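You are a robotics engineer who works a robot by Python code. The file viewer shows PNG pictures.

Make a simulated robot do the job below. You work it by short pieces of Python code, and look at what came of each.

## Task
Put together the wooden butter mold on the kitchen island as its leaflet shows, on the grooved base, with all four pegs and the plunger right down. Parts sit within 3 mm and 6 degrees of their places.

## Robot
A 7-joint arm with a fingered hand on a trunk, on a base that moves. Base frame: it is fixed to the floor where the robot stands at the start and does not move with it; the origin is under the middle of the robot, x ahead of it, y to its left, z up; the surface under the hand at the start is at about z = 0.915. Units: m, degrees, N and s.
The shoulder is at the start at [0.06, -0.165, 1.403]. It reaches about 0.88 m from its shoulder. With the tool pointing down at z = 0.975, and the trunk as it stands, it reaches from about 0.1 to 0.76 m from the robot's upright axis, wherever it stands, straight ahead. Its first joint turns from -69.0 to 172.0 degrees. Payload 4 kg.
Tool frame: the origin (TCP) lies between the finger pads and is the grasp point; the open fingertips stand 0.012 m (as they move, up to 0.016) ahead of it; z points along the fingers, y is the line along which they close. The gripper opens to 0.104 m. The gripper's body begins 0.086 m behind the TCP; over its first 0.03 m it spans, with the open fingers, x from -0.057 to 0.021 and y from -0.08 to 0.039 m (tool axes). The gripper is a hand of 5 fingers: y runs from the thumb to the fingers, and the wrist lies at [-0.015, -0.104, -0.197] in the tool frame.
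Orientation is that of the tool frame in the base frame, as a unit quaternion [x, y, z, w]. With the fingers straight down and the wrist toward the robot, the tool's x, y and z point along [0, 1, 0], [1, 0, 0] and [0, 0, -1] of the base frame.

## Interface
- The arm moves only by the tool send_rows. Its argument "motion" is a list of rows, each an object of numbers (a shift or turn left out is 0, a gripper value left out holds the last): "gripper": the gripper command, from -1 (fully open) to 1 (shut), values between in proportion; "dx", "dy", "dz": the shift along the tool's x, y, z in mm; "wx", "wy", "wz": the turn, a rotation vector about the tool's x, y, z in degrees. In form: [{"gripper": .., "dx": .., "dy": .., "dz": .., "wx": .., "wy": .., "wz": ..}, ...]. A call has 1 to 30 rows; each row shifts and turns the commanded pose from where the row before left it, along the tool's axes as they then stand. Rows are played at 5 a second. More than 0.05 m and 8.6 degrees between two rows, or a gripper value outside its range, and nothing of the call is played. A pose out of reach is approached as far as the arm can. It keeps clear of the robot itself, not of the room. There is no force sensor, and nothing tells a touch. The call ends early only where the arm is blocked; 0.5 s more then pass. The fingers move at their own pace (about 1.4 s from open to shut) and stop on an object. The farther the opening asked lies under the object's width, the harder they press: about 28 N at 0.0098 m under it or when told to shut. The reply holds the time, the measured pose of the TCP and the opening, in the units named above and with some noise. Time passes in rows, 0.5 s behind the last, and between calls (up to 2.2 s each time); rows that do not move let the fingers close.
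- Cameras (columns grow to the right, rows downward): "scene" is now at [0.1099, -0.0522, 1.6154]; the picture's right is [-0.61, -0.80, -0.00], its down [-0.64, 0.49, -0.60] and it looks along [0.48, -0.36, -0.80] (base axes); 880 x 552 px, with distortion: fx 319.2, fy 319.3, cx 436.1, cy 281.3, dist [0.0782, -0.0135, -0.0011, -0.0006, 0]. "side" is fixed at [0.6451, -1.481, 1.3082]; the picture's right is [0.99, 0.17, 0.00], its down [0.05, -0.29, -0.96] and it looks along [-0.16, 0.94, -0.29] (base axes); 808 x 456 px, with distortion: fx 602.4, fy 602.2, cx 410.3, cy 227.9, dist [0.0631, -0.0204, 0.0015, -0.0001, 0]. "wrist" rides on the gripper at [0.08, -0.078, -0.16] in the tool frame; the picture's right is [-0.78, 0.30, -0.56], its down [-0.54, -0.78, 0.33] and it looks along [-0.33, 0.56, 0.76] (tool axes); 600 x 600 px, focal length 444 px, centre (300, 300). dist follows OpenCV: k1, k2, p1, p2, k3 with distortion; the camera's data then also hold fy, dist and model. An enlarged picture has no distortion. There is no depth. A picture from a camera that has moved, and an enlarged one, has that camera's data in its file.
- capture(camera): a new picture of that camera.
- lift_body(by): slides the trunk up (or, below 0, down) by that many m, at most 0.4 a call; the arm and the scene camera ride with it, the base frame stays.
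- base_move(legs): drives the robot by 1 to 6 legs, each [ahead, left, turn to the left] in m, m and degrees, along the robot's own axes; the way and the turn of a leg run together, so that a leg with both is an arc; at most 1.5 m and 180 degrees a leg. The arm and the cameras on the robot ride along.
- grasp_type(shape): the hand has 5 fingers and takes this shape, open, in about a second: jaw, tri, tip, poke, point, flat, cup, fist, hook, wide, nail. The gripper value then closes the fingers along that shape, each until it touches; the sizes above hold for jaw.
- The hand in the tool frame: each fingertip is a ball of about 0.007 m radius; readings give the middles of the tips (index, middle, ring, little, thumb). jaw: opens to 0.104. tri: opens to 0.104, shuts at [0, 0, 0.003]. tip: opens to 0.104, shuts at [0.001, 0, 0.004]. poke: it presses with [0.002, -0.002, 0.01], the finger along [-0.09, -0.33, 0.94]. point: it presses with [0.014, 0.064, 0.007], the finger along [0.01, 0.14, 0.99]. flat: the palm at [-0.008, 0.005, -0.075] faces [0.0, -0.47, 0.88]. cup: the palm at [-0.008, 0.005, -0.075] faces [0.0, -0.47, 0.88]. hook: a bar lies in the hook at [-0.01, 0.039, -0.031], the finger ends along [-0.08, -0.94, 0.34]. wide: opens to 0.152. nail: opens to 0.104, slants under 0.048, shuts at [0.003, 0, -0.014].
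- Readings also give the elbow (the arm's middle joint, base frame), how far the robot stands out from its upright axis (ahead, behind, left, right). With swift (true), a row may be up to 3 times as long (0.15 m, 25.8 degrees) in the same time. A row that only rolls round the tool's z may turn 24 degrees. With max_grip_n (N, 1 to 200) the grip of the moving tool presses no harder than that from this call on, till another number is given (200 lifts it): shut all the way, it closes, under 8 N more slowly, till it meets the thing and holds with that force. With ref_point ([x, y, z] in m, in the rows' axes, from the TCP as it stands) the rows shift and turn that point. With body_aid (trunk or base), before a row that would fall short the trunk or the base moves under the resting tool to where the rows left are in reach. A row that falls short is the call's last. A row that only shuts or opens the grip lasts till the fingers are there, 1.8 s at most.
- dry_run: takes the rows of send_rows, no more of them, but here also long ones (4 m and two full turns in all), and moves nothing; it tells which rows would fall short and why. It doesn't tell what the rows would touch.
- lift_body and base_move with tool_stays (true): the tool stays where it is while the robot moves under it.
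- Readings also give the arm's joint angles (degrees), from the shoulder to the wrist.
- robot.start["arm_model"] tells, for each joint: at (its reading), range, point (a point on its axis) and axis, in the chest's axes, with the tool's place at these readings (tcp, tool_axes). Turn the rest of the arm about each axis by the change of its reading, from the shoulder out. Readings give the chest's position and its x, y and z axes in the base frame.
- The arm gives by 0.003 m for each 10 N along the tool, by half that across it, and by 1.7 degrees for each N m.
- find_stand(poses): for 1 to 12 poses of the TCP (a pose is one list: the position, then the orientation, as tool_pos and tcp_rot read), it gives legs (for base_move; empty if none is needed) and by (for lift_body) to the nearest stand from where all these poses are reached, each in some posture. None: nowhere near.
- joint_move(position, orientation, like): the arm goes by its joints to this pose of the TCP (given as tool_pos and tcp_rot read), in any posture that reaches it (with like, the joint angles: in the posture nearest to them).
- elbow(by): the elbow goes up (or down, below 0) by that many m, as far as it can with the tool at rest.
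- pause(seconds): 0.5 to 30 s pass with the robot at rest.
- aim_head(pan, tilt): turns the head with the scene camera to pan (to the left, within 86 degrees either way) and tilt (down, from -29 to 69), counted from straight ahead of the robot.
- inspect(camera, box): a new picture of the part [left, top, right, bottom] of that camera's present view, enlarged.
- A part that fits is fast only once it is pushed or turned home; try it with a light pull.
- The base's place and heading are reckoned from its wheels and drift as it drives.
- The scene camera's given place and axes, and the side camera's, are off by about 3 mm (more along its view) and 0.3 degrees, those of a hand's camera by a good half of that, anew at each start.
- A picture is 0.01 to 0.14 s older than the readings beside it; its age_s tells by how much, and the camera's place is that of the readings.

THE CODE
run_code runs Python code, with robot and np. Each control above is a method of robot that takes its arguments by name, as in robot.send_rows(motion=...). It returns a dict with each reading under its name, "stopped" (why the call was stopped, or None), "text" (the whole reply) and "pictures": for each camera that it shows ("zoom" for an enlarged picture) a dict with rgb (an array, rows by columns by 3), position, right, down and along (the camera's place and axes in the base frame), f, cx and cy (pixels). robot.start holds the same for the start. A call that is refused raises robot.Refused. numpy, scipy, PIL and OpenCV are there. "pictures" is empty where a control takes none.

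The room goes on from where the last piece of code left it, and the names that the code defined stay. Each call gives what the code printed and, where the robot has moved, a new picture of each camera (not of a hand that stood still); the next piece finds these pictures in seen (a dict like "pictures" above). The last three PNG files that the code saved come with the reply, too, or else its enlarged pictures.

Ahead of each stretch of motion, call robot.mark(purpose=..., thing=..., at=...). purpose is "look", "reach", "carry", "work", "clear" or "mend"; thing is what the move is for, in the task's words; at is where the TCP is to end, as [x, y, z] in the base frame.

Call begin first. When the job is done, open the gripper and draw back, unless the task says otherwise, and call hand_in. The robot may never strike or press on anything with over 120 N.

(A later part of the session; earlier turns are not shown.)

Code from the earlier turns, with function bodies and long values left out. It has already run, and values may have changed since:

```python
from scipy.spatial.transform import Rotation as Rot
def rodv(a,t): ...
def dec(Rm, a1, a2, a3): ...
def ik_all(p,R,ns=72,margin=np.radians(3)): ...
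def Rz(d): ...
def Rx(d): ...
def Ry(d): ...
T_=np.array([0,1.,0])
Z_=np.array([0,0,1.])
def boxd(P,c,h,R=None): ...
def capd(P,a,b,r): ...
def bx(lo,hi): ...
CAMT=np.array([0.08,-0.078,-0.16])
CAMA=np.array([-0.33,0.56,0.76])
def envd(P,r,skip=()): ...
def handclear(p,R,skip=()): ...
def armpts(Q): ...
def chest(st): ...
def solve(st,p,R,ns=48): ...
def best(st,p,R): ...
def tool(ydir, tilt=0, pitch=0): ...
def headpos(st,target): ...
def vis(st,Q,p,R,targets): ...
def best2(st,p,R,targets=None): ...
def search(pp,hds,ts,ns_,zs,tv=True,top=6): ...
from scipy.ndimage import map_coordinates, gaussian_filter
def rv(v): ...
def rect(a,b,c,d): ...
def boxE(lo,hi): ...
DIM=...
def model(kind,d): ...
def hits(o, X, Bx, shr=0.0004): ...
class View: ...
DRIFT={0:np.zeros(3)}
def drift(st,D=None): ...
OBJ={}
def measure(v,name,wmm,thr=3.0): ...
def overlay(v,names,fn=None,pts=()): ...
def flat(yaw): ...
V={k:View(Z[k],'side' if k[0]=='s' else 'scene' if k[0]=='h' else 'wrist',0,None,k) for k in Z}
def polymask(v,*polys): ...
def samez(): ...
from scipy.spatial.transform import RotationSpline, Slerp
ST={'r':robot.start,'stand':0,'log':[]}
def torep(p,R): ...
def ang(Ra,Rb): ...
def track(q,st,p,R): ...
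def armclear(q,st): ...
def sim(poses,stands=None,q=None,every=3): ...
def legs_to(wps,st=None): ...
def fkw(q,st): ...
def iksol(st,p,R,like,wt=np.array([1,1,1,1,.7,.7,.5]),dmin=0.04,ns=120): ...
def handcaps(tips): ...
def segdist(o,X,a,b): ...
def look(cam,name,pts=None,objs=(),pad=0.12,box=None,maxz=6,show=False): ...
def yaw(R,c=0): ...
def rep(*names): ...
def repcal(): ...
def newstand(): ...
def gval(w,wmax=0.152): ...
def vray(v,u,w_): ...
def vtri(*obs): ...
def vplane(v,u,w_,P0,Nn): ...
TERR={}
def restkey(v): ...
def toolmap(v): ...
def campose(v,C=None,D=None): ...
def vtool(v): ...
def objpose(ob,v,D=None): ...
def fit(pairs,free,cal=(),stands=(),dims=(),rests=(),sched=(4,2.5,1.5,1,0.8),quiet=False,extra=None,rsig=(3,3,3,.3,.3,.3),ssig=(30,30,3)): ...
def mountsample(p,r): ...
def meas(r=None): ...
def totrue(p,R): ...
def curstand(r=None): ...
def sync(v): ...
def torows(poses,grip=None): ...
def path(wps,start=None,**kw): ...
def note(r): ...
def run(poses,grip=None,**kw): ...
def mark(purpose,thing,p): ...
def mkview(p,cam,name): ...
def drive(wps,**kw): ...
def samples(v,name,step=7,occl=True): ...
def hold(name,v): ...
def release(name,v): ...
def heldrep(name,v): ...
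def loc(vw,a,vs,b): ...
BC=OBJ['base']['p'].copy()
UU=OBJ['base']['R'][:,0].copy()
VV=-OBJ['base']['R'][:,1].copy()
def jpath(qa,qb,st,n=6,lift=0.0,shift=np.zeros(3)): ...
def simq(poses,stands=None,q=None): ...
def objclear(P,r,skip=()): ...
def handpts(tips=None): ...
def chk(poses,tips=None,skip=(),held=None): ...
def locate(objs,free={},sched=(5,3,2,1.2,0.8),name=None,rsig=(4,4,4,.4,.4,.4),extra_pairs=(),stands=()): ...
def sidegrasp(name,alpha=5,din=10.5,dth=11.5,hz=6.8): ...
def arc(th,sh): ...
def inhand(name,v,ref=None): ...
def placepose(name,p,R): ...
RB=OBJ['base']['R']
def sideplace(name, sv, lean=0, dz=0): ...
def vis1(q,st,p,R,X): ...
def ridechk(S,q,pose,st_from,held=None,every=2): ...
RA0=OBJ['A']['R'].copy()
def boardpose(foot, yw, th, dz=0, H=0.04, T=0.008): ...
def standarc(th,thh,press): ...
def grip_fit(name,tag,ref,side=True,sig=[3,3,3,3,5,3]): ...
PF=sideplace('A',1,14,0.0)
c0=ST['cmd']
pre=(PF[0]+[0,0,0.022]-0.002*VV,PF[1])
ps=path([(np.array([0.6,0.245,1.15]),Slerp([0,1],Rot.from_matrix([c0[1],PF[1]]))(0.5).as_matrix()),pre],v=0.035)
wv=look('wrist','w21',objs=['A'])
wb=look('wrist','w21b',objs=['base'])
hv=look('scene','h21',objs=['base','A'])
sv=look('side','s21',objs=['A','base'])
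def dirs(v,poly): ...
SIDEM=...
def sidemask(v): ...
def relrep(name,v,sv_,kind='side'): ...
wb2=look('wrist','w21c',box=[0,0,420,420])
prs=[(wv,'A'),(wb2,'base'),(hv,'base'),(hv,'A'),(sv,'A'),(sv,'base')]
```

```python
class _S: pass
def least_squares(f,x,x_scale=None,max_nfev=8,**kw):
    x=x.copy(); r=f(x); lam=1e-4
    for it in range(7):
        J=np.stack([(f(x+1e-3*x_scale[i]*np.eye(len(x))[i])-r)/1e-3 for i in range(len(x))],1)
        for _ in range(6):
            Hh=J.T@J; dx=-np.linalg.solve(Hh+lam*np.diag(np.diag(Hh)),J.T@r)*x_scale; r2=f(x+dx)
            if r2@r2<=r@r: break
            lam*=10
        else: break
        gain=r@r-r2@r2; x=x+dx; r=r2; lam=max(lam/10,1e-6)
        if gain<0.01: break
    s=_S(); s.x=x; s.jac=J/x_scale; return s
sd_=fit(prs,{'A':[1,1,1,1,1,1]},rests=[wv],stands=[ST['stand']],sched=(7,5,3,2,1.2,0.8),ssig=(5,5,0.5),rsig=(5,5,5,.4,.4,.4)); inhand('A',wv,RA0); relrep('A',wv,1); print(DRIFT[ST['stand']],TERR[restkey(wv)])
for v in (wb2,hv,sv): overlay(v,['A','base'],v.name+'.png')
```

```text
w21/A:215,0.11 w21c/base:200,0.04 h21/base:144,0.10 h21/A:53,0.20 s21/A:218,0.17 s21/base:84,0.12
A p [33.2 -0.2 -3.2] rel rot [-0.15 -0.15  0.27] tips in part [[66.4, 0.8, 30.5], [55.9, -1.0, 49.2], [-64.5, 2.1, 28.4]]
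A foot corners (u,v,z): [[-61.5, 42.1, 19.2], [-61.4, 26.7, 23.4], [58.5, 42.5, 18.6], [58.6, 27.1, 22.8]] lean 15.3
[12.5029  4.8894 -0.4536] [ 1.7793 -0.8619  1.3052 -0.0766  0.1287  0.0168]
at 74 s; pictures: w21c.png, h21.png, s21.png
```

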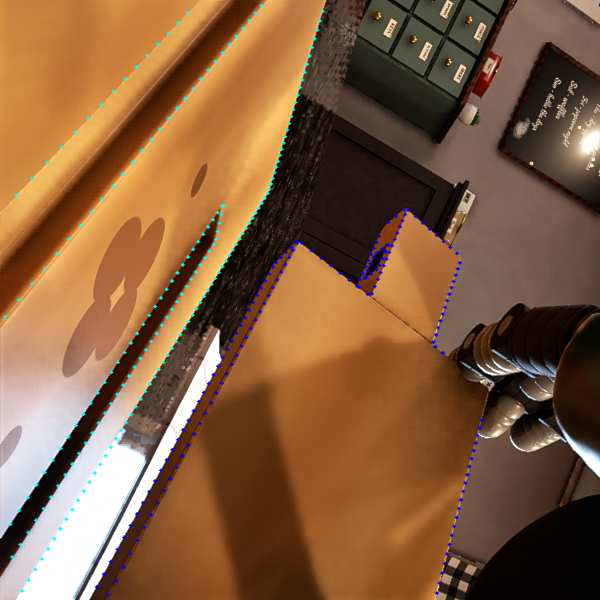

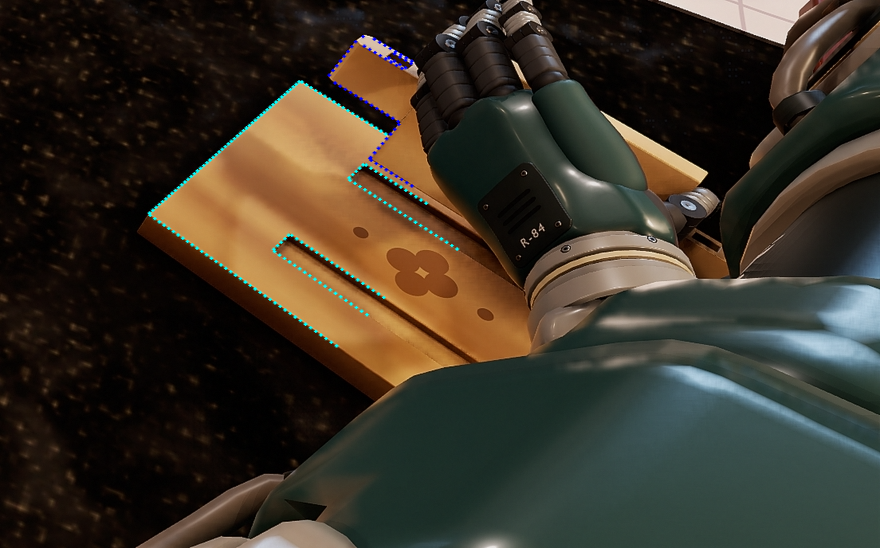

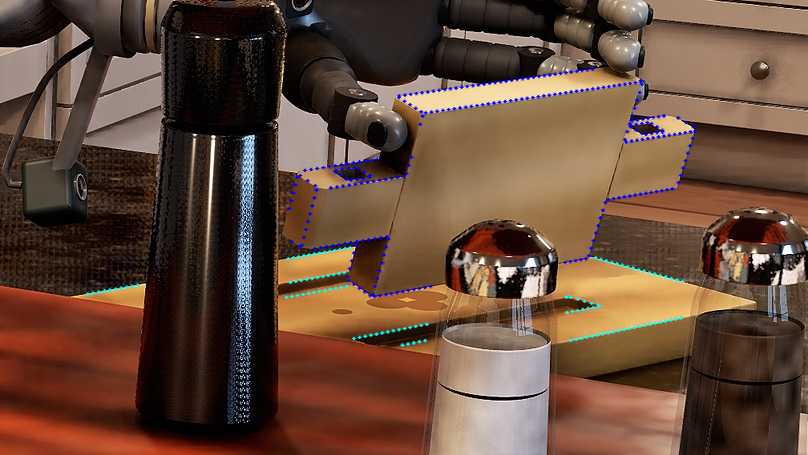

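```python
def groovepose(name,sv_,lean,z,du=0,dv=0):
    # lowest (far) bottom edge at v = groove middle + 7.3 mm, z over the base top (mm)
    Rr=rv(np.radians(lean)*UU); edge=BC+(sv_*0.04+0.0073+dv/1e3)*VV+du/1e3*UU+[0,0,z/1e3]
    R=RB if OBJ[name]['R'][1,0]>0 else RB@Rz(180)
    return placepose(name,edge+Rr@(np.array([0,0,0.04])-0.008*VV),Rr@R)
def mold_look(tag,name,free=[.7,.7,.7,.7,1,.7],others=(),sched=(3,2,1.2,0.8),show=True,wbox=[0,0,420,420]):
    wv=look('wrist','w'+tag,objs=[name]); wb=look('wrist','wb'+tag,box=wbox); hv=look('scene','h'+tag,objs=['base',name]); sv=sidemask(look('side','s'+tag,objs=[name,'base']))
    prs=[(wv,name),(wb,'base'),(hv,'base'),(hv,name),(sv,name),(sv,'base')]+[(v,o) for o in others for v in (wb,hv,sv)]
    fit(prs,{name:free},rests=[wv],stands=[ST['stand']],sched=sched,ssig=(1,1,0.1),rsig=(5,5,5,.4,.4,.4))
    if show:
        for v in (wb,hv,sv): overlay(v,[name,'base',*others],v.name+'.png')
    return wv
sync(wv); T1=groovepose('A',1,14.5,2.5); chk([T1,groovepose('A',1,14.5,-6.5)])
r=run(path([T1],v=0.008)); wv=mold_look('22','A'); inhand('A',wv,RA0); relrep('A',wv,1)
```

```text
sync [0.6871 0.2381 1.0258] terr [ 1.78 -0.86  1.31 -0.08  0.13  0.02]
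0:counter12 1:counter3
t 75.2 stop None tcp [0.6897 0.2384 1.008 ] err mm [-1.6  0.7 -1.5] deg [-0.23  0.21 -0.07] w 0.1165
   q [-13.3, 80.4, -77.2, 54.5, 135.3, 66.5, -63.5] arm 0.075 counter elbow [0.325 0.299 1.327] stand [-0.143  0.471 64.58   1.402]
w22/A:221,0.13 wb22/base:182,0.05 h22/base:127,0.05 h22/A:57,0.35 s22/A:220,0.17 s22/base:49,0.21
A p [33.1 -0.1 -3.1] rel rot [-0.11  0.26  0.29] tips in part [[66.4, 1.1, 30.4], [55.9, -0.6, 49.2], [-64.5, 2.3, 28.4]]
A foot corners (u,v,z): [[-60.5, 46.8, 1.9], [-60.4, 31.3, 6.0], [59.5, 47.4, 1.4], [59.6, 32.0, 5.5]] lean 15.0
at 75 s; pictures: scene, wrist, side, wb22.png, h22.png, s22.png
```

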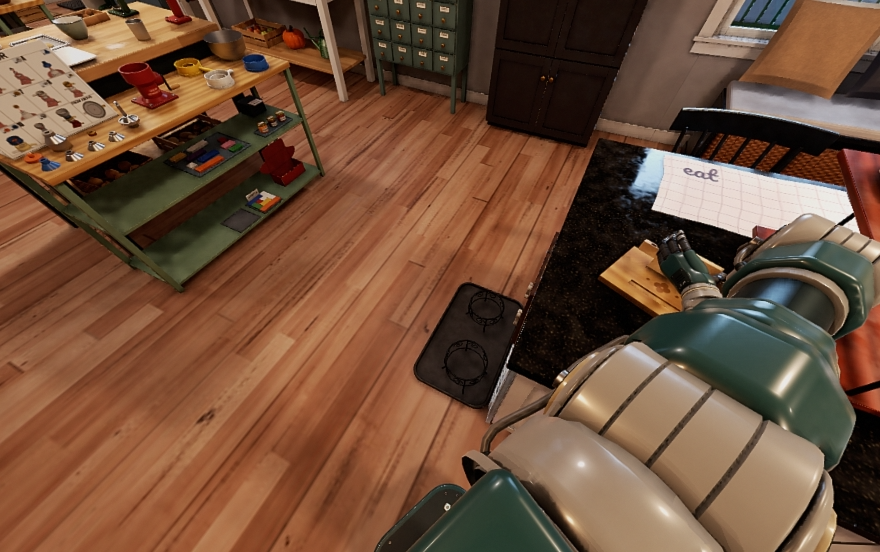

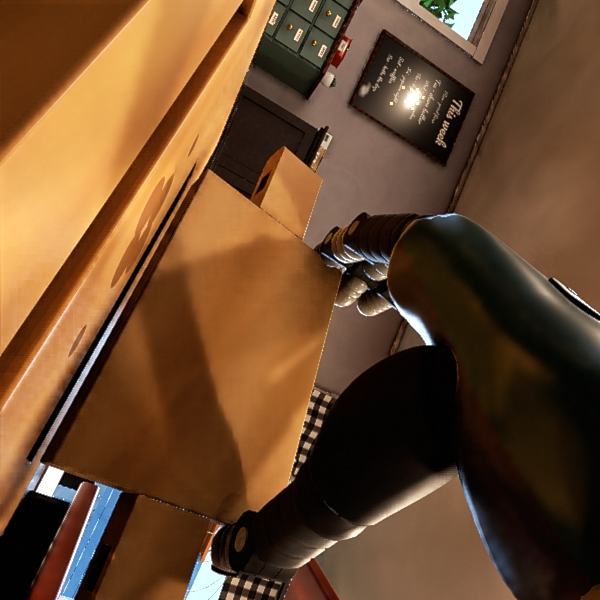

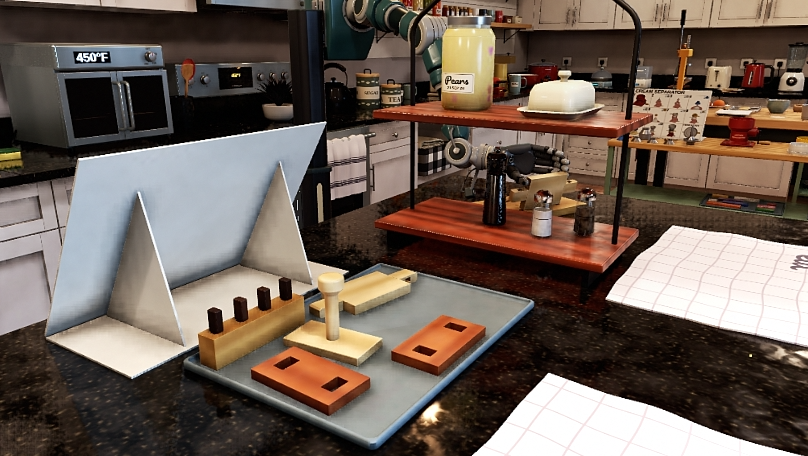

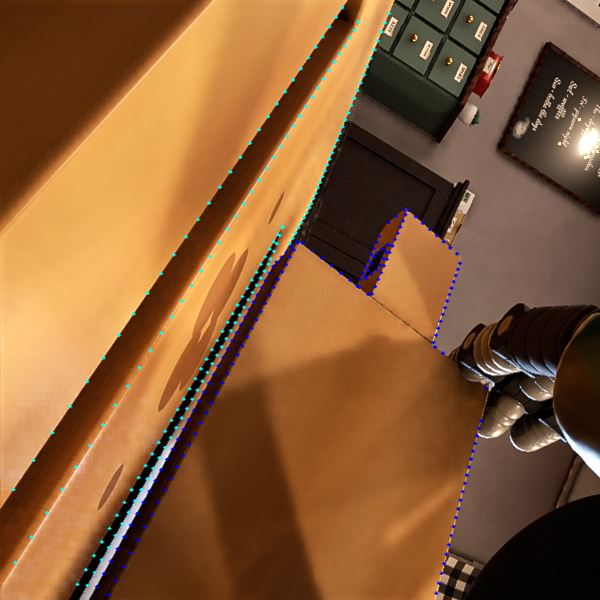

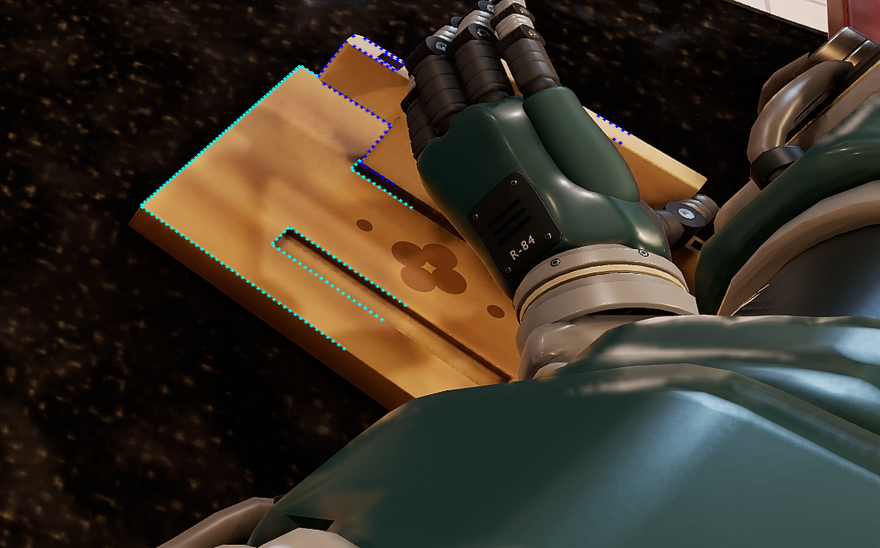

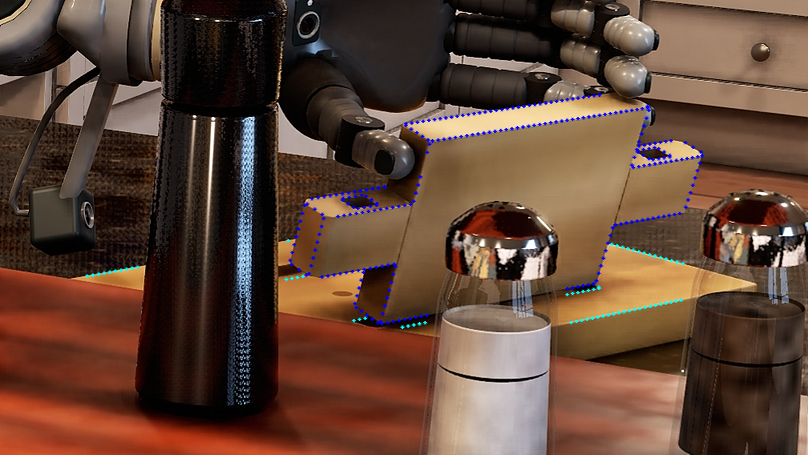

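```python
sync(wv); p0,R0=ST['cmd']
r=run(path([(p0+0.0003*UU+0.0002*VV+[0,0,-0.0075],R0)],v=0.003)); wv=mold_look('23','A',wbox=[20,130,370,480],show=False); inhand('A',wv,RA0); relrep('A',wv,1); print((vtool(wv)[0]-ST['cmd'][0])*1e3)
overlay(V['h23'],['A','base'],'o1.png'); overlay(V['s23'],['A','base'],'o2.png')
```

```text
sync [0.6912 0.2373 1.0086] terr [ 3.18 -1.91  1.87 -0.05  0.1  -0.18]
t 76.7 stop None tcp [0.6915 0.2375 1.0017] err mm [-0.   0.   0.6] deg [ 0.    0.03 -0.04] w 0.1165
   q [-12.8, 79.0, -77.0, 52.7, 134.7, 66.0, -63.5] arm 0.068 counter elbow [0.323 0.299 1.319] stand [-0.143  0.471 64.572  1.402]
w23/A:174,0.10 wb23/base:58,0.05 h23/base:115,0.05 h23/A:63,0.21 s23/A:203,0.18 s23/base:47,0.20
A p [33.  -0.1 -3.2] rel rot [-0.21  0.79  0.27] tips in part [[66.3, 1.1, 30.4], [55.9, -0.4, 49.1], [-64.5, 2.6, 28.3]]
A foot corners (u,v,z): [[-59.8, 46.1, -4.4], [-59.7, 30.7, -0.1], [60.2, 46.6, -4.7], [60.3, 31.2, -0.5]] lean 15.5
[-0.2981  0.4644  1.1426]
at 77 s; pictures: scene, wrist, side, o1.png, o2.png
```

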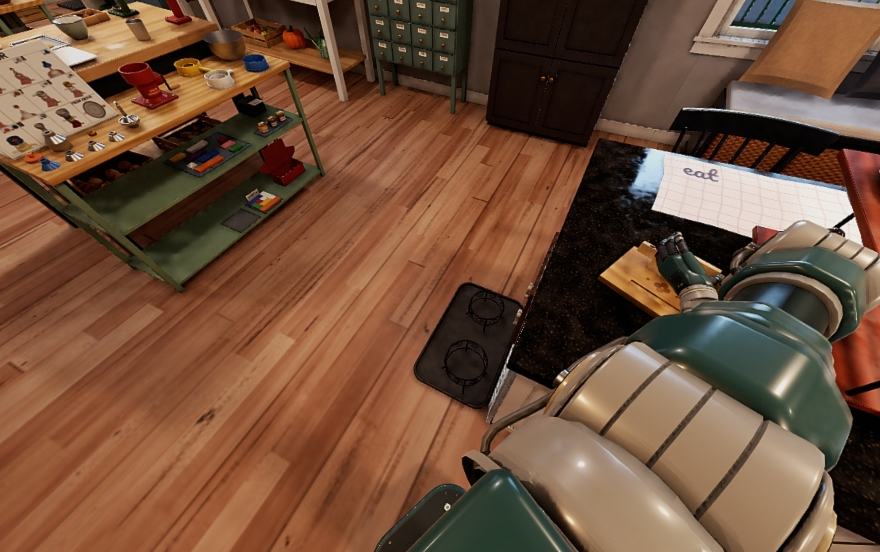

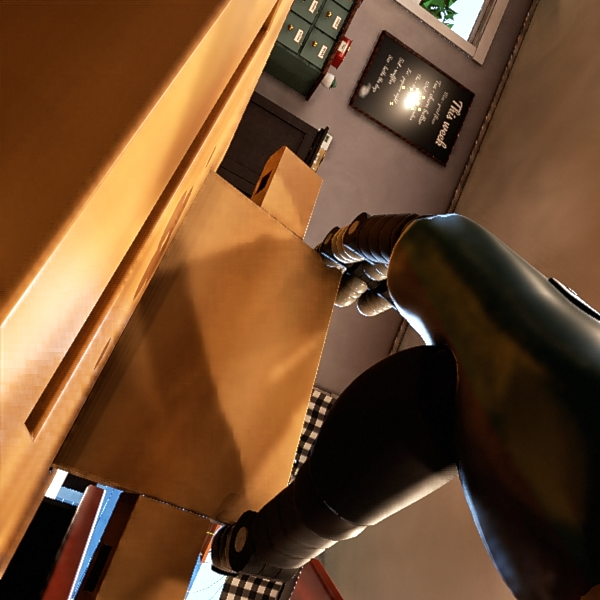

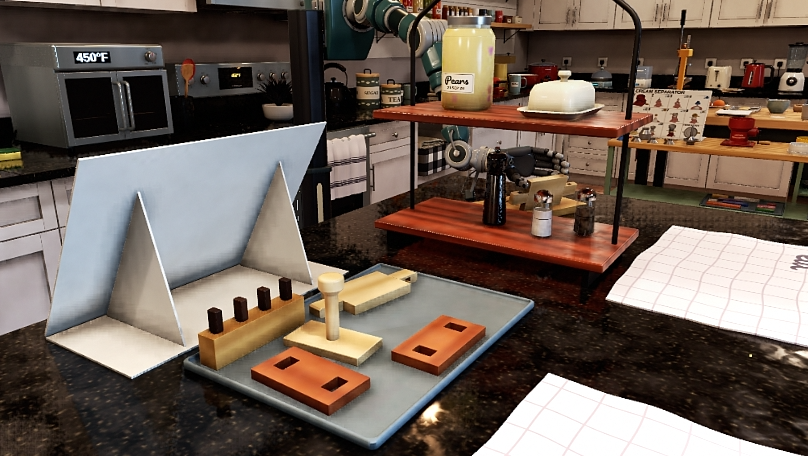

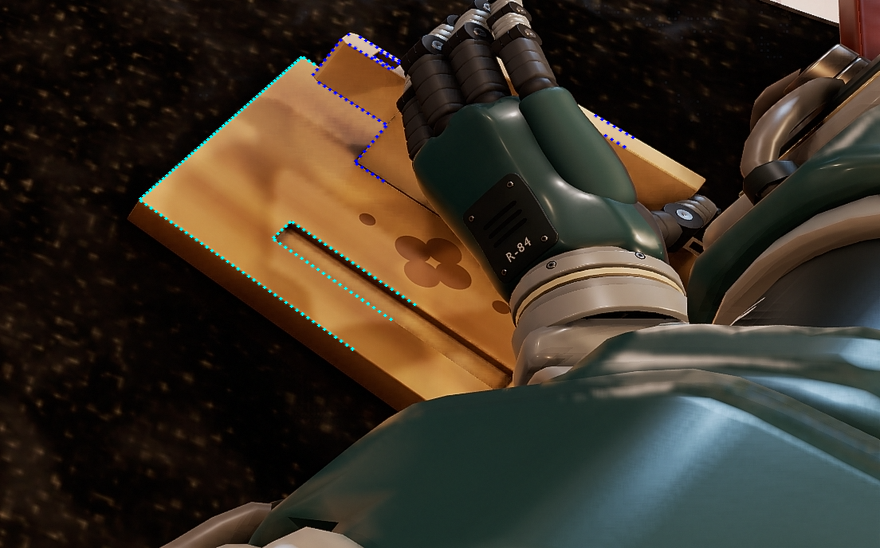

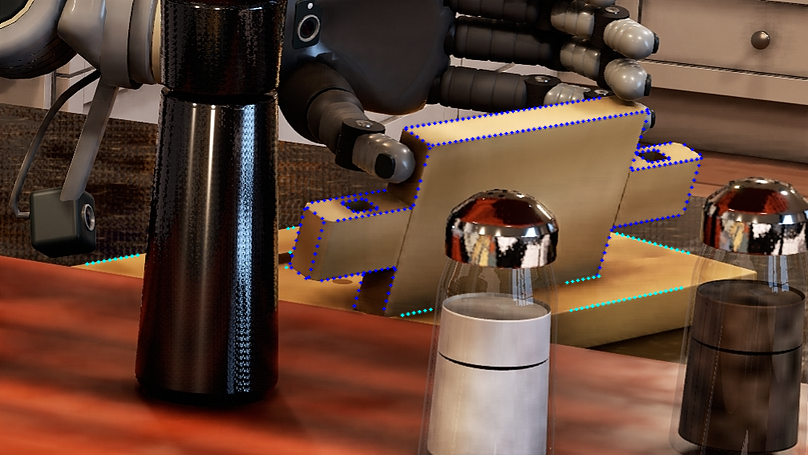

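```python
tp,tR=vtool(wv); cc=tp+tR@(CAMT-0.015*CAMA); x=vplane(V['s23'],66,255,cc,V['s23'].R[:,2]); print('camera bottom',x,cc)
sync(wv); p0,R0=ST['cmd']
tipsT=np.array(ST['r']['fingertips']); gp=(tipsT[0]+tipsT[4])/2; g0=p0+R0@gp
pA,RA=objpose(OBJ['A'],wv); edge=pA+RA@np.array([0,-0.008,-0.04]); lean0=np.degrees(np.arcsin(RA[:,2]@VV))
e1=edge+0.0011*VV; e1[2]=BC[2]-0.005
def uprightarc(lean,press,g0=g0,edge=edge,e1=e1,lean0=lean0,R0=R0,gp=gp): return e1+rv(np.radians(lean-lean0)*UU)@(g0-edge)-[0,0,press]-R0@gp,R0
ps=[uprightarc(lean0,0.0005),uprightarc(lean0,0.0015)]+[uprightarc(l,0.0018) for l in np.linspace(lean0,0,8)[1:]]; chk(ps[::3])
mark('work','side board',ps[-1][0])
r=run(ps,max_grip_n=9); print(r['fingertips'])
OBJ['A']['R']=R0.T@rv(np.radians(-8)*UU)@RA; OBJ['A']['p']=gp+R0.T@rv(np.radians(-8)*UU)@(pA-g0)
wv=mold_look('24','A',free=[3,2,3,2,10,2],wbox=[20,130,370,480],show=False,sched=(8,5,3,2,1)); inhand('A',wv,RA0); relrep('A',wv,1); print((vtool(wv)[0]-ST['cmd'][0])*1e3)
overlay(V['h24'],['A','base'],'o1.png'); overlay(V['s24'],['A','base'],'o2.png')
```

```text
camera bottom [0.4946 0.2373 0.9247] [0.491  0.2402 0.9392]
sync [0.6912 0.238  1.0022] terr [ 2.91 -1.46  2.39 -0.    0.07 -0.23]
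0:counter4 1:counter3 2:counter3
t 78.8 stop None tcp [0.6765 0.2446 0.9998] err mm [ 1.7 -0.3 -0. ] deg [ 0.06 -0.1   0.12] w 0.118
   q [-13.8, 80.4, -76.8, 58.1, 136.2, 69.3, -66.0] arm 0.066 counter elbow [0.325 0.299 1.327] stand [-0.143  0.471 64.57   1.402]
[[0.0064, 0.0667, -0.002], [-0.0122, 0.0627, 0.0008], [-0.0269, 0.0618, -0.002], [-0.043, 0.0589, -0.021], [0.0002, -0.0643, -0.0006]]
w24/A:131,0.20 wb24/base:116,0.20 h24/base:121,0.08 h24/A:52,0.17 s24/A:188,0.19 s24/base:47,0.19
A p [30.8 -0.5  4.6] rel rot [ -0.91 -15.09   0.56] tips in part [[65.5, 0.9, 29.4], [60.2, -4.6, 47.1], [-65.6, 2.0, 26.8]]
A foot corners (u,v,z): [[-60.6, 47.3, -4.7], [-60.5, 31.3, -4.9], [59.4, 48.3, -4.8], [59.5, 32.3, -4.9]] lean -0.5
[-0.2471 -0.0508  0.3701]
at 79 s; pictures: scene, wrist, side, o1.png, o2.png
```

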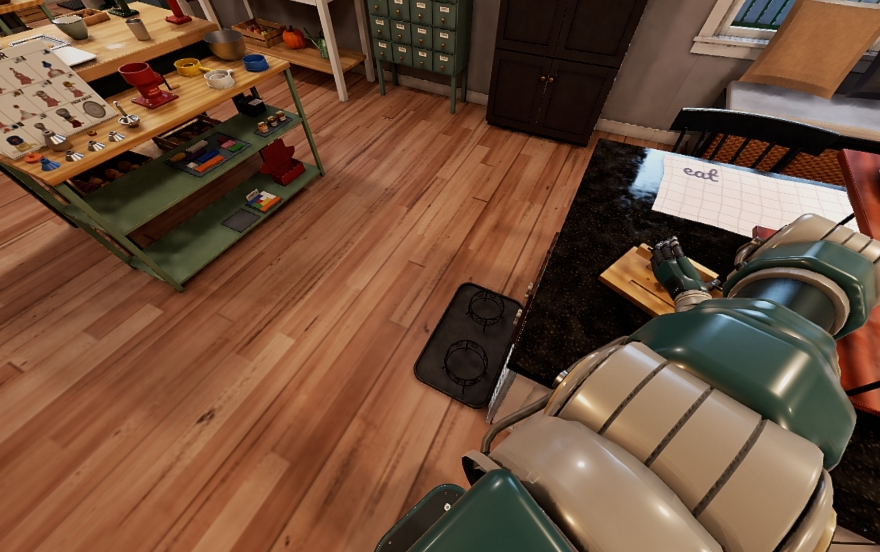

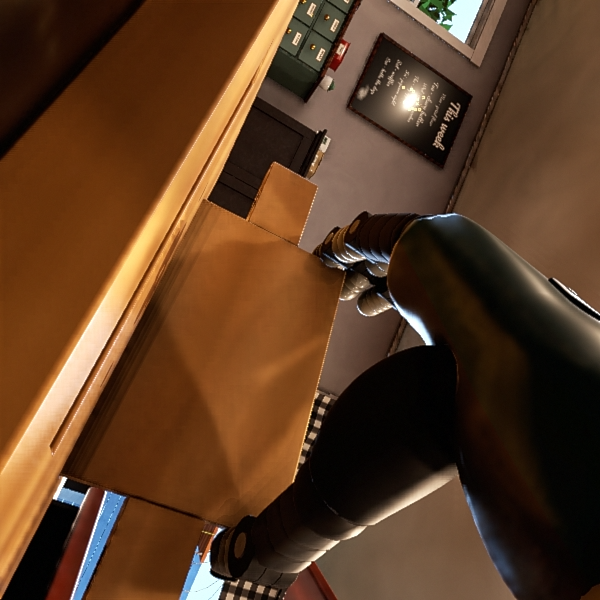

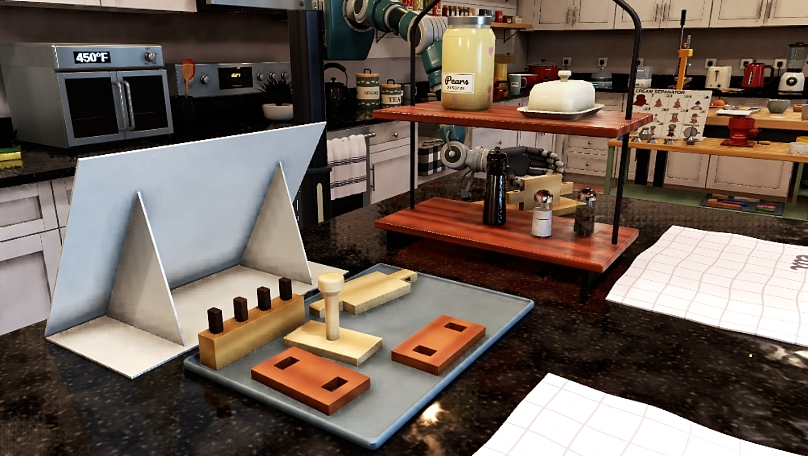

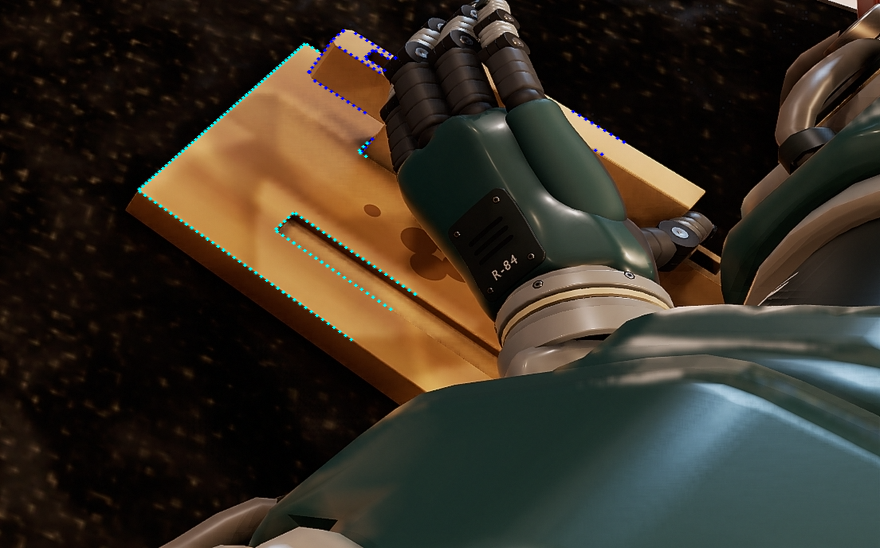

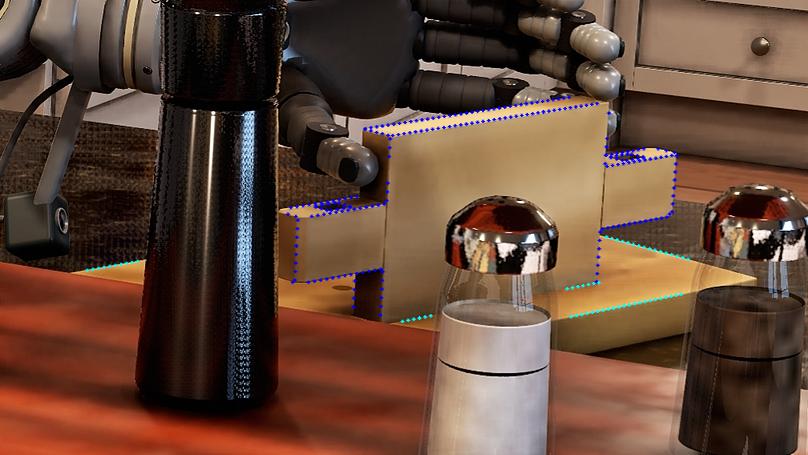

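```python
release('A',wv); sync(wv); p0,R0=ST['cmd']
def riding(pose,st_from,st_to):
    c,Rc=chest(st_from); c2,Rc2=chest(st_to); return c2+Rc2@Rc.T@(pose[0]-c),Rc2@Rc.T@pose[1]
TRAYST=(0.086,-0.376,90,1.402)
HB=riding((np.array([0.70,-0.37,1.255]),tool(Rz(-8)@T_,30)),TRAYST,curstand()); print(HB[0])
mark('clear','side board',HB[0])
ps=[(p0,R0)]*2+path([(p0+[0,0,0.012]-0.008*VV,R0),(p0+[0,0,0.05]-0.04*VV,rv(np.radians(8)*UU)@R0),HB],v=0.04); sim(ps); chk(ps,tips=V['w3'].tips)
r=run(ps,grip=[gval(0.128)]+[gval(0.14)]*(len(ps)-1),max_grip_n=22)
def check_static(names,tag,free=[2,2,2,2,2,2],cams=('wrist','scene','side'),sched=(4,2.5,1.5,1),show=True):
    vs=[look(c,c[0]+c[1]+tag,objs=['base']+list(names),pad=0.05) for c in cams]
    for v in vs:
        if v.cam=='side': sidemask(v)
    every=['base']+[k for k,o in OBJ.items() if not o.get('held') and np.linalg.norm(o['p']-BC)<0.15 and k!='base']
    fit([(v,o) for v in vs for o in every],{k:free for k in names},rests=[vs[0]],stands=[ST['stand']],sched=sched,ssig=(1,1,0.1),rsig=(5,5,5,.4,.4,.4),quiet=True)
    Bm=np.stack([UU,VV,Z_],1)
    for k in names: o=OBJ[k]; print(k,'uvz',((o['p']-BC)@Bm*1e3).round(1),'X',(o['R'][:,0]@Bm).round(3),'Z',(o['R'][:,2]@Bm).round(3))
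    if show:
        for v in vs: overlay(v,every,v.name+'.png')
    return vs
vs=check_static(['A'],'25'); sync(vs[0])
```

```text
sync [0.6746 0.2449 1.0003] terr [ 1.06 -1.12  2.82  0.05 -0.02 -0.17]
[0.4137 0.2132 1.2545]
0 [0.675 0.245 1.   ] [-13  80 -77  56 135  68 -65] e0.000 arm 0.065 counter hand 0.104 shelfL [0.32 0.3  1.32]
3 [0.649 0.258 1.037] [-16  91 -78  74 139  71 -65] e0.000 arm 0.117 counter hand 0.120 shelfU [0.34 0.31 1.39]
6 [0.577 0.259 1.116] [-21 114 -87 101 135  71 -45] e0.000 arm 0.129 shelfU hand 0.125 shelfU [0.34 0.36 1.52]
9 [0.498 0.247 1.189] [ -22  131 -100  115  118   71  -21] e0.000 arm 0.193 shelfU hand 0.133 shelfU [0.31 0.41 1.59]
12 [0.423 0.218 1.248] [ -23  138 -115  117   98   78   -1] e0.000 arm 0.235 frame hand 0.172 shelfU [0.29 0.43 1.63]
13 [0.414 0.213 1.254] [ -23  138 -118  117   96   79    1] e0.000 arm 0.235 frame hand 0.179 shelfU [0.28 0.43 1.63]
0:counter3 1:counter3 2:A7 3:A33 4:A66 5:A100 6:shelfU116 7:shelfU106 8:shelfU100 9:shelfU98 10:shelfU105 11:shelfU121 12:shelfU137 13:shelfU145
t 83.5 stop None tcp [0.413  0.2144 1.2536] err mm [-0.7  1.2 -0.9] deg [-0.36 -0.29  0.17] w 0.1397
   q [-23.5, 138.0, -117.9, 118.4, 96.5, 80.1, -1.2] arm 0.242 frame elbow [0.286 0.429 1.628] stand [-0.143  0.472 64.567  1.403]
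A uvz [-0.5 39.9 35.1] X [ 1.     0.007 -0.001] Z [0.001 0.001 1.   ]
sync [0.4136 0.2132 1.2531] terr [ 1.44 -1.78  2.18  0.01  0.08  0.01]
at 84 s; pictures: scene, wrist, side, wr25.png, sc25.png, si25.png
```

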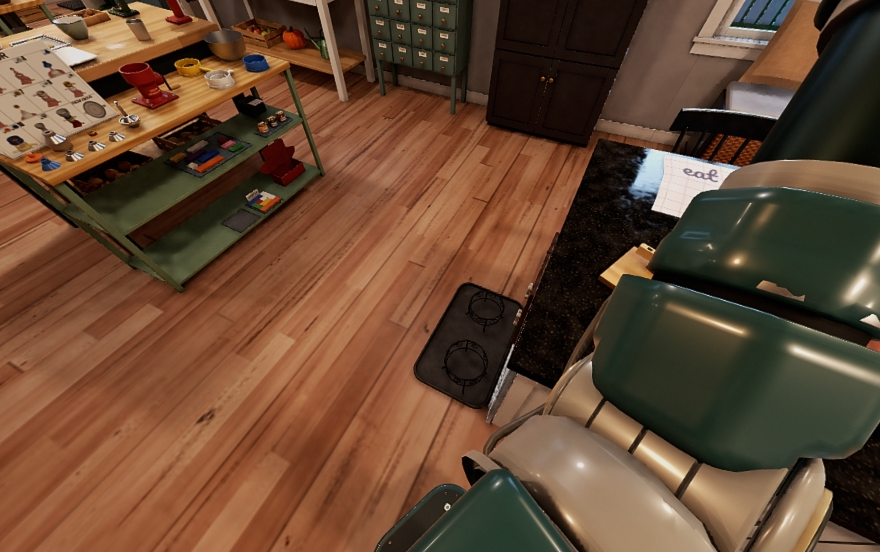

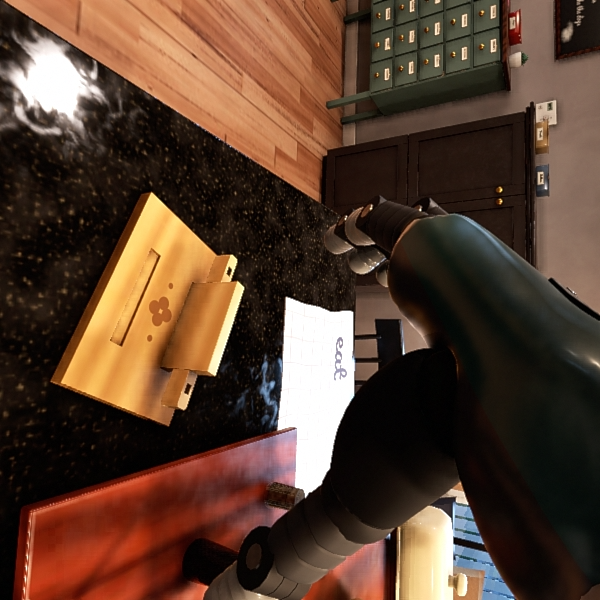

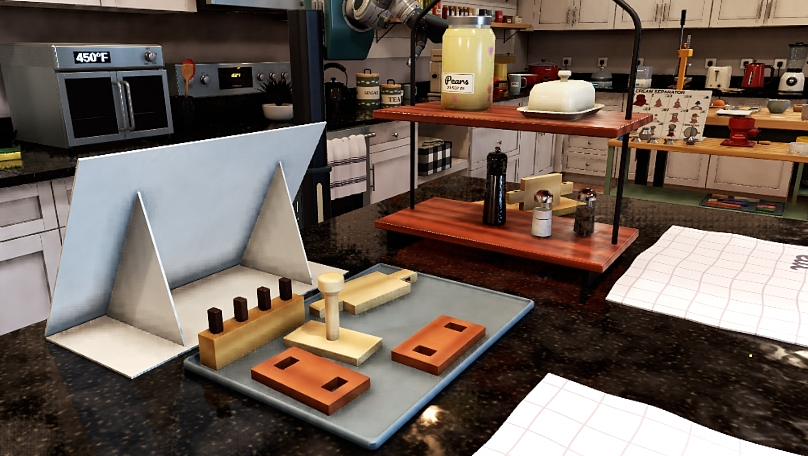

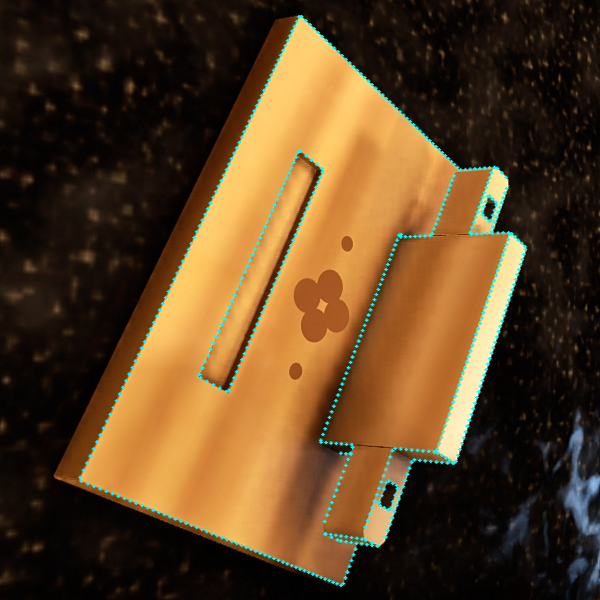

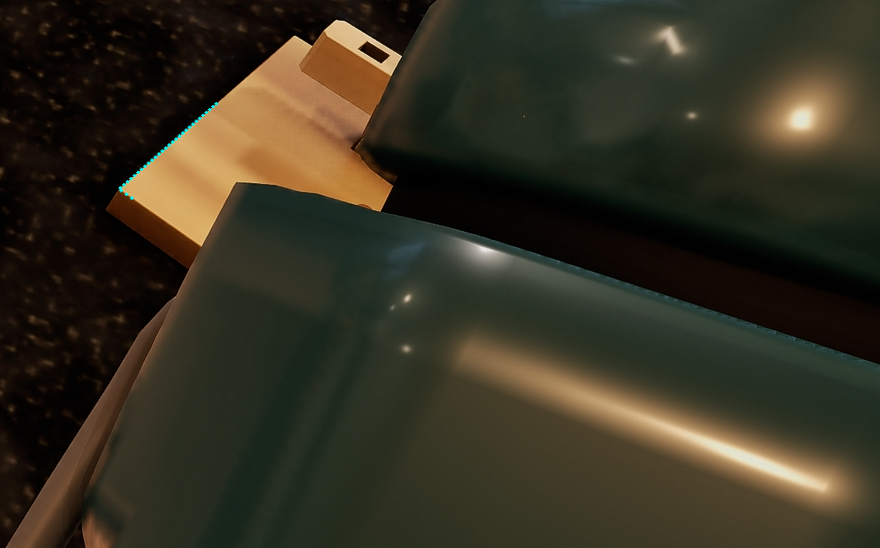

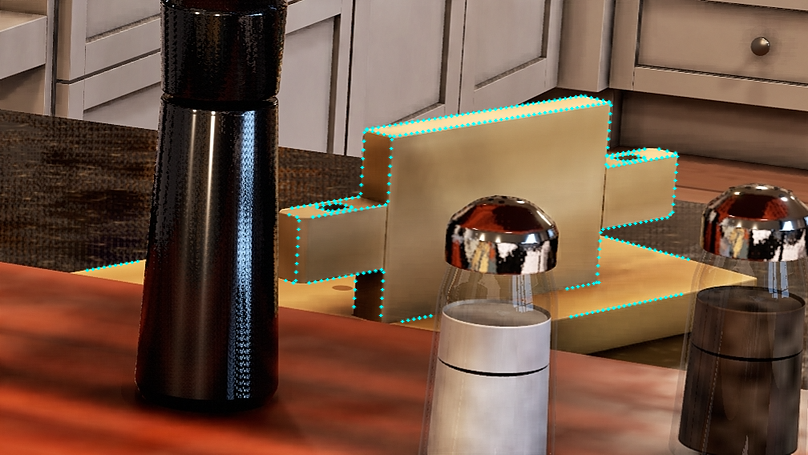

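```python
BACK=[(-0.22,-0.15,65),TRAYST[:3]]
L,S=legs_to(BACK); c0=ridechk(S,np.radians(ST['r']['joint angles']),ST['cmd'],curstand())
mark('reach','side board',c0[0]); r=drive(BACK)
def tray_fix(objs,tag,sched=(20,12,7,4,2,1)):
    wv=look('wrist','w'+tag,objs=objs,pad=0.4); fit([(wv,o) for o in objs],{},stands=[ST['stand']],sched=sched,ssig=(20,20,1)); sync(wv); print(DRIFT[ST['stand']],curstand()); overlay(wv,objs,'o1.png'); return wv
wv=tray_fix(['B','E1'],'26')
```

```text
arm frame210 frame185 frame209 frame252 frame292 leaflet302 leaflet251 leaflet211 leaflet191 leaflet195
0:shelfU138 1:shelfU104 2:shelfU84 3:frame63 4:frame54 5:frame80 6:shelfU102 7:shelfU122 8:leaflet132 9:leaflet134 10:leaflet109 11:leaflet87 12:leaflet71 13:leaflet66 14:leaflet70 15:leaflet74 16:leaflet93 17:leaflet121 18:leaflet150 19:shelfU145
foot 0.326
legs [[-0.5949, -0.1954, 0.43], [-0.1556, -0.3504, 25.0]]
t 90.5 stop None tcp [ 0.7094 -0.3453  1.25  ] err mm [0. 0. 0.] deg [0. 0. 0.] w 0.1397
   q [-23.3, 137.8, -117.9, 118.0, 96.2, 80.2, -0.7] arm 0.156 frame elbow [ 0.505 -0.207  1.627] stand [ 0.101 -0.359 91.07   1.403]
w26/E1:42,0.08
sync [ 0.708  -0.3476  1.25  ] terr [0. 0. 0. 0. 0. 0.]
[ 4.4338  6.0308 -0.9676] (np.float64(0.09930340603552576), np.float64(-0.3563319526469586), np.float64(90.56613965578703), 1.4031)
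at 90 s; pictures: scene, wrist, side, o1.png
```

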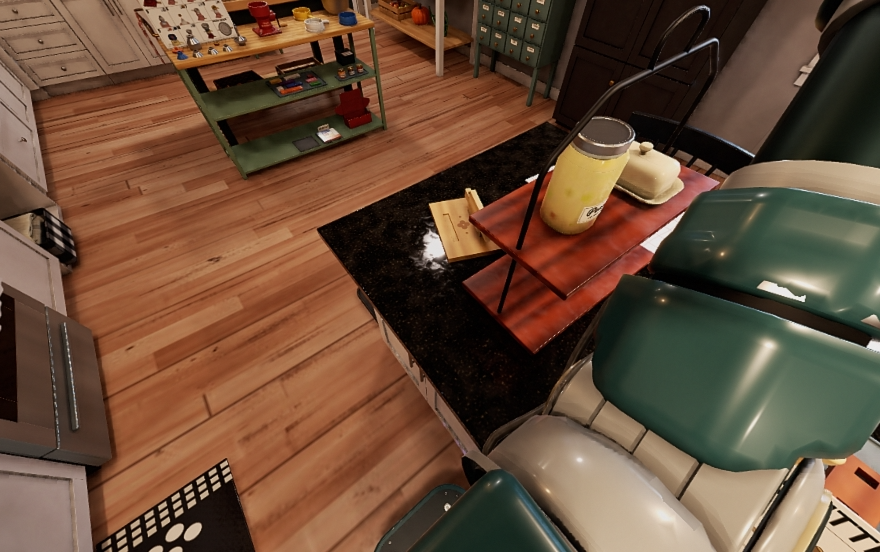

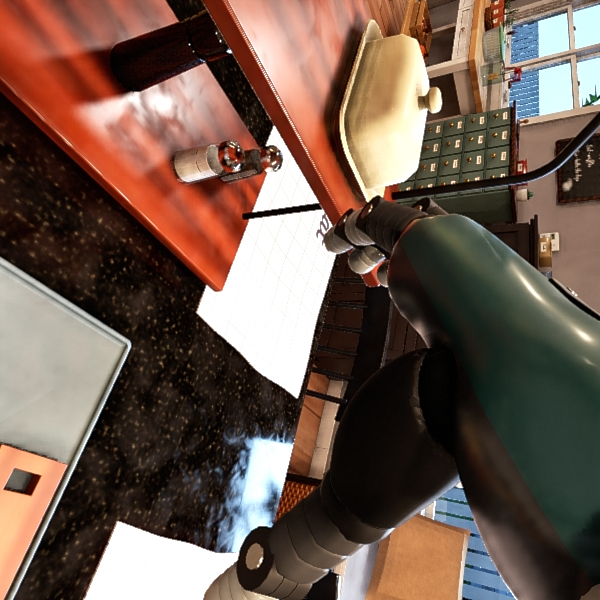

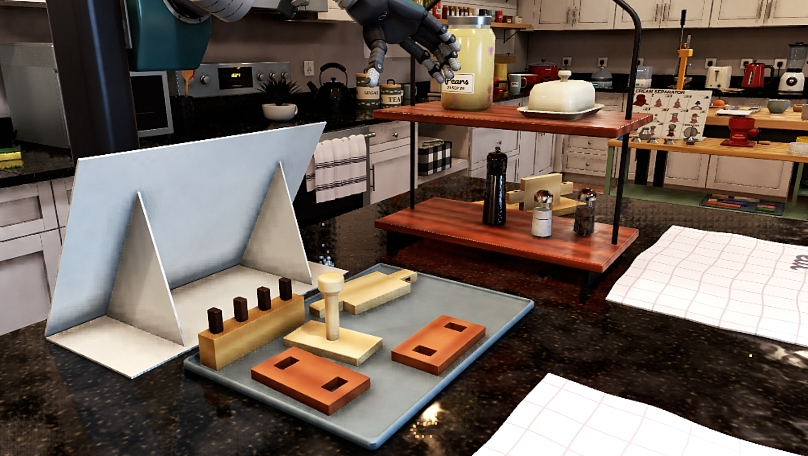

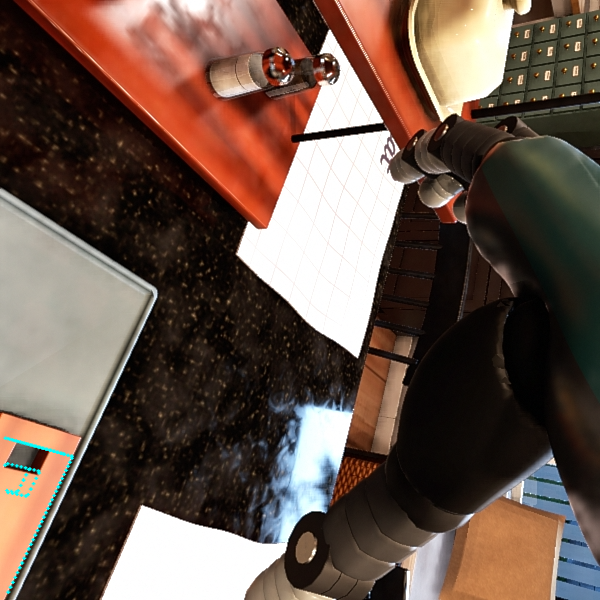

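```python
def coarse(pairs,st,rng=30,step=3):
    D0=DRIFT[st].copy(); items=[]
    for v,n in pairs:
        I,S,uv,nr=samples(v,n)
        if not len(I): continue
        ob=OBJ[n];E,_=model(ob['kind'],DIM);p,Ro=objpose(ob,v);X=p+(E[I,0]+(E[I,1]-E[I,0])*S[:,None])@Ro.T
        sg=max(1.0,step/2*v.f/np.linalg.norm(p-v.o)/1000); G=[gaussian_filter(g,sg) for g in v.g()]
        items.append((v,X,nr,np.stack([np.stack(np.gradient(g)[::-1],-1) for g in G],2)*sg))
    best_=(-1,None)
    for dx in np.arange(-rng,rng+.1,step):
        for dy in np.arange(-rng,rng+.1,step):
            DRIFT[st]=D0+[dx,dy,0]; s=0
            for v,X,nr,G in items:
                uv=np.round(v.pr(X,*campose(v))).astype(int);h,w=G.shape[:2];ok=(uv[:,0]>=0)&(uv[:,0]<w)&(uv[:,1]>=0)&(uv[:,1]<h)
                g=G[uv[ok,1],uv[ok,0]]; s+=np.sqrt(np.linalg.norm((g*nr[ok,None]).sum(-1),axis=1)).sum()
            if s>best_[0]: best_=(s,DRIFT[st].copy())
    DRIFT[st]=best_[1]
def refix(tag,wobjs,hobjs,show=True):
    wv=look('wrist','w'+tag,objs=wobjs,pad=0.4); prs=[(wv,o) for o in wobjs]
    if hobjs: hv=look('scene','h'+tag,objs=hobjs,pad=0.5); prs+=[(hv,o) for o in hobjs]
    coarse(prs,ST['stand']); fit(prs,{},stands=[ST['stand']],rests=[wv],sched=(5,3,2,1),ssig=(5,5,0.7),rsig=(2,2,2,.2,.2,.2)); sync(wv); print(DRIFT[ST['stand']].round(2),np.round(curstand(),3))
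    if show: overlay(wv,wobjs,'o1.png')
    return wv
DRIFT[ST['stand']][2]=-0.45
wv=refix('26',['B','E1'],['base','A'])
```

```text
w26/E1:36,0.42 h26/base:160,0.10 h26/A:67,0.18
sync [ 0.7083 -0.3633  1.2507] terr [ 1.   -3.14  0.68 -0.2  -0.07 -0.08]
[ 3.7  -6.03 -1.01] [ 0.099 -0.368 90.524  1.403]
at 90 s; pictures: o1.png
```

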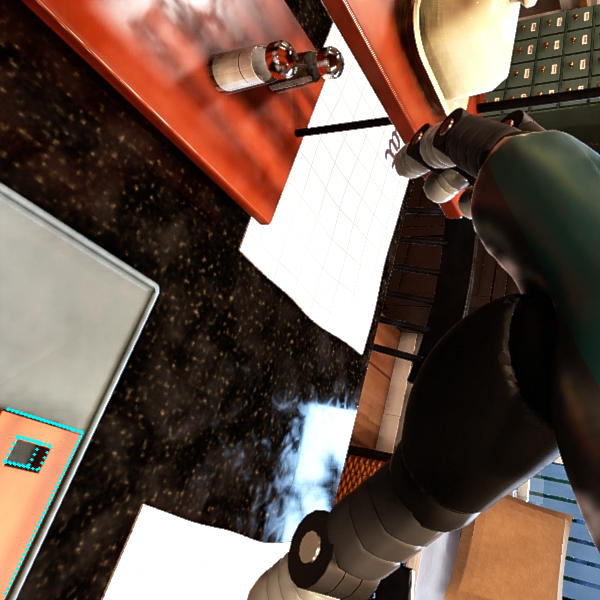

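```python
GB=sidegrasp('B',alpha=5,din=9,dth=11.5,hz=6.0); GB0=(GB[0]+[0,0,0.028],GB[1])
ps=path([(np.array([0.705,-0.39,1.12]),tool(Rz(-12)@T_,10)),GB0]); sim(ps); chk(ps)
mark('reach','side board',GB[0])
r=run(ps,grip=gval(0.135))
vs=locate(['B'],sched=(7,4,2,1)); sync(vs[0]); overlay(vs[0],['B'],'o1.png'); print((ST['cmd'][0]-GB0[0])*1e3)
```

```text
0 [ 0.708 -0.367  1.236] [ -23  135 -118  116   95   80    1] e0.000 arm 0.161 frame hand 0.152 leaflet [ 0.52 -0.23  1.62]
3 [ 0.706 -0.388  1.137] [ -20  119 -116  103   91   78   13] e0.000 arm 0.159 leaflet hand 0.108 leaflet [ 0.57 -0.26  1.55]
6 [ 0.692 -0.397  1.03 ] [ -16  104 -113   95   96   73   12] e0.000 arm 0.104 leaflet hand 0.047 leaflet [ 0.6  -0.29  1.47]
9 [ 0.673 -0.399  0.957] [ -14   94 -112   90  101   71    9] e0.000 arm 0.081 leaflet hand 0.053 leaflet [ 0.6  -0.31  1.41]
0:shelfU136 1:shelfU135 2:leaflet126 3:leaflet108 4:leaflet84 5:leaflet63 6:leaflet47 7:leaflet44 8:B34 9:B23
t 93.7 stop None tcp [ 0.6726 -0.3984  0.959 ] err mm [-0.6  0.5  2.2] deg [ 0.05 -0.12  0.08] w 0.1351
   q [-14.0, 95.5, -111.0, 91.8, 100.6, 69.8, 7.6] arm 0.080 leaflet elbow [ 0.604 -0.309  1.418] stand [ 0.099 -0.369 90.524  1.403]
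w93_0/B:258,0.08
sync [ 0.6722 -0.3962  0.9575] terr [ 0.95 -1.94 -0.78 -0.15 -0.11  0.17]
[-0.9405  2.6195  0.6562]
at 94 s; pictures: scene, wrist, side, o1.png
```

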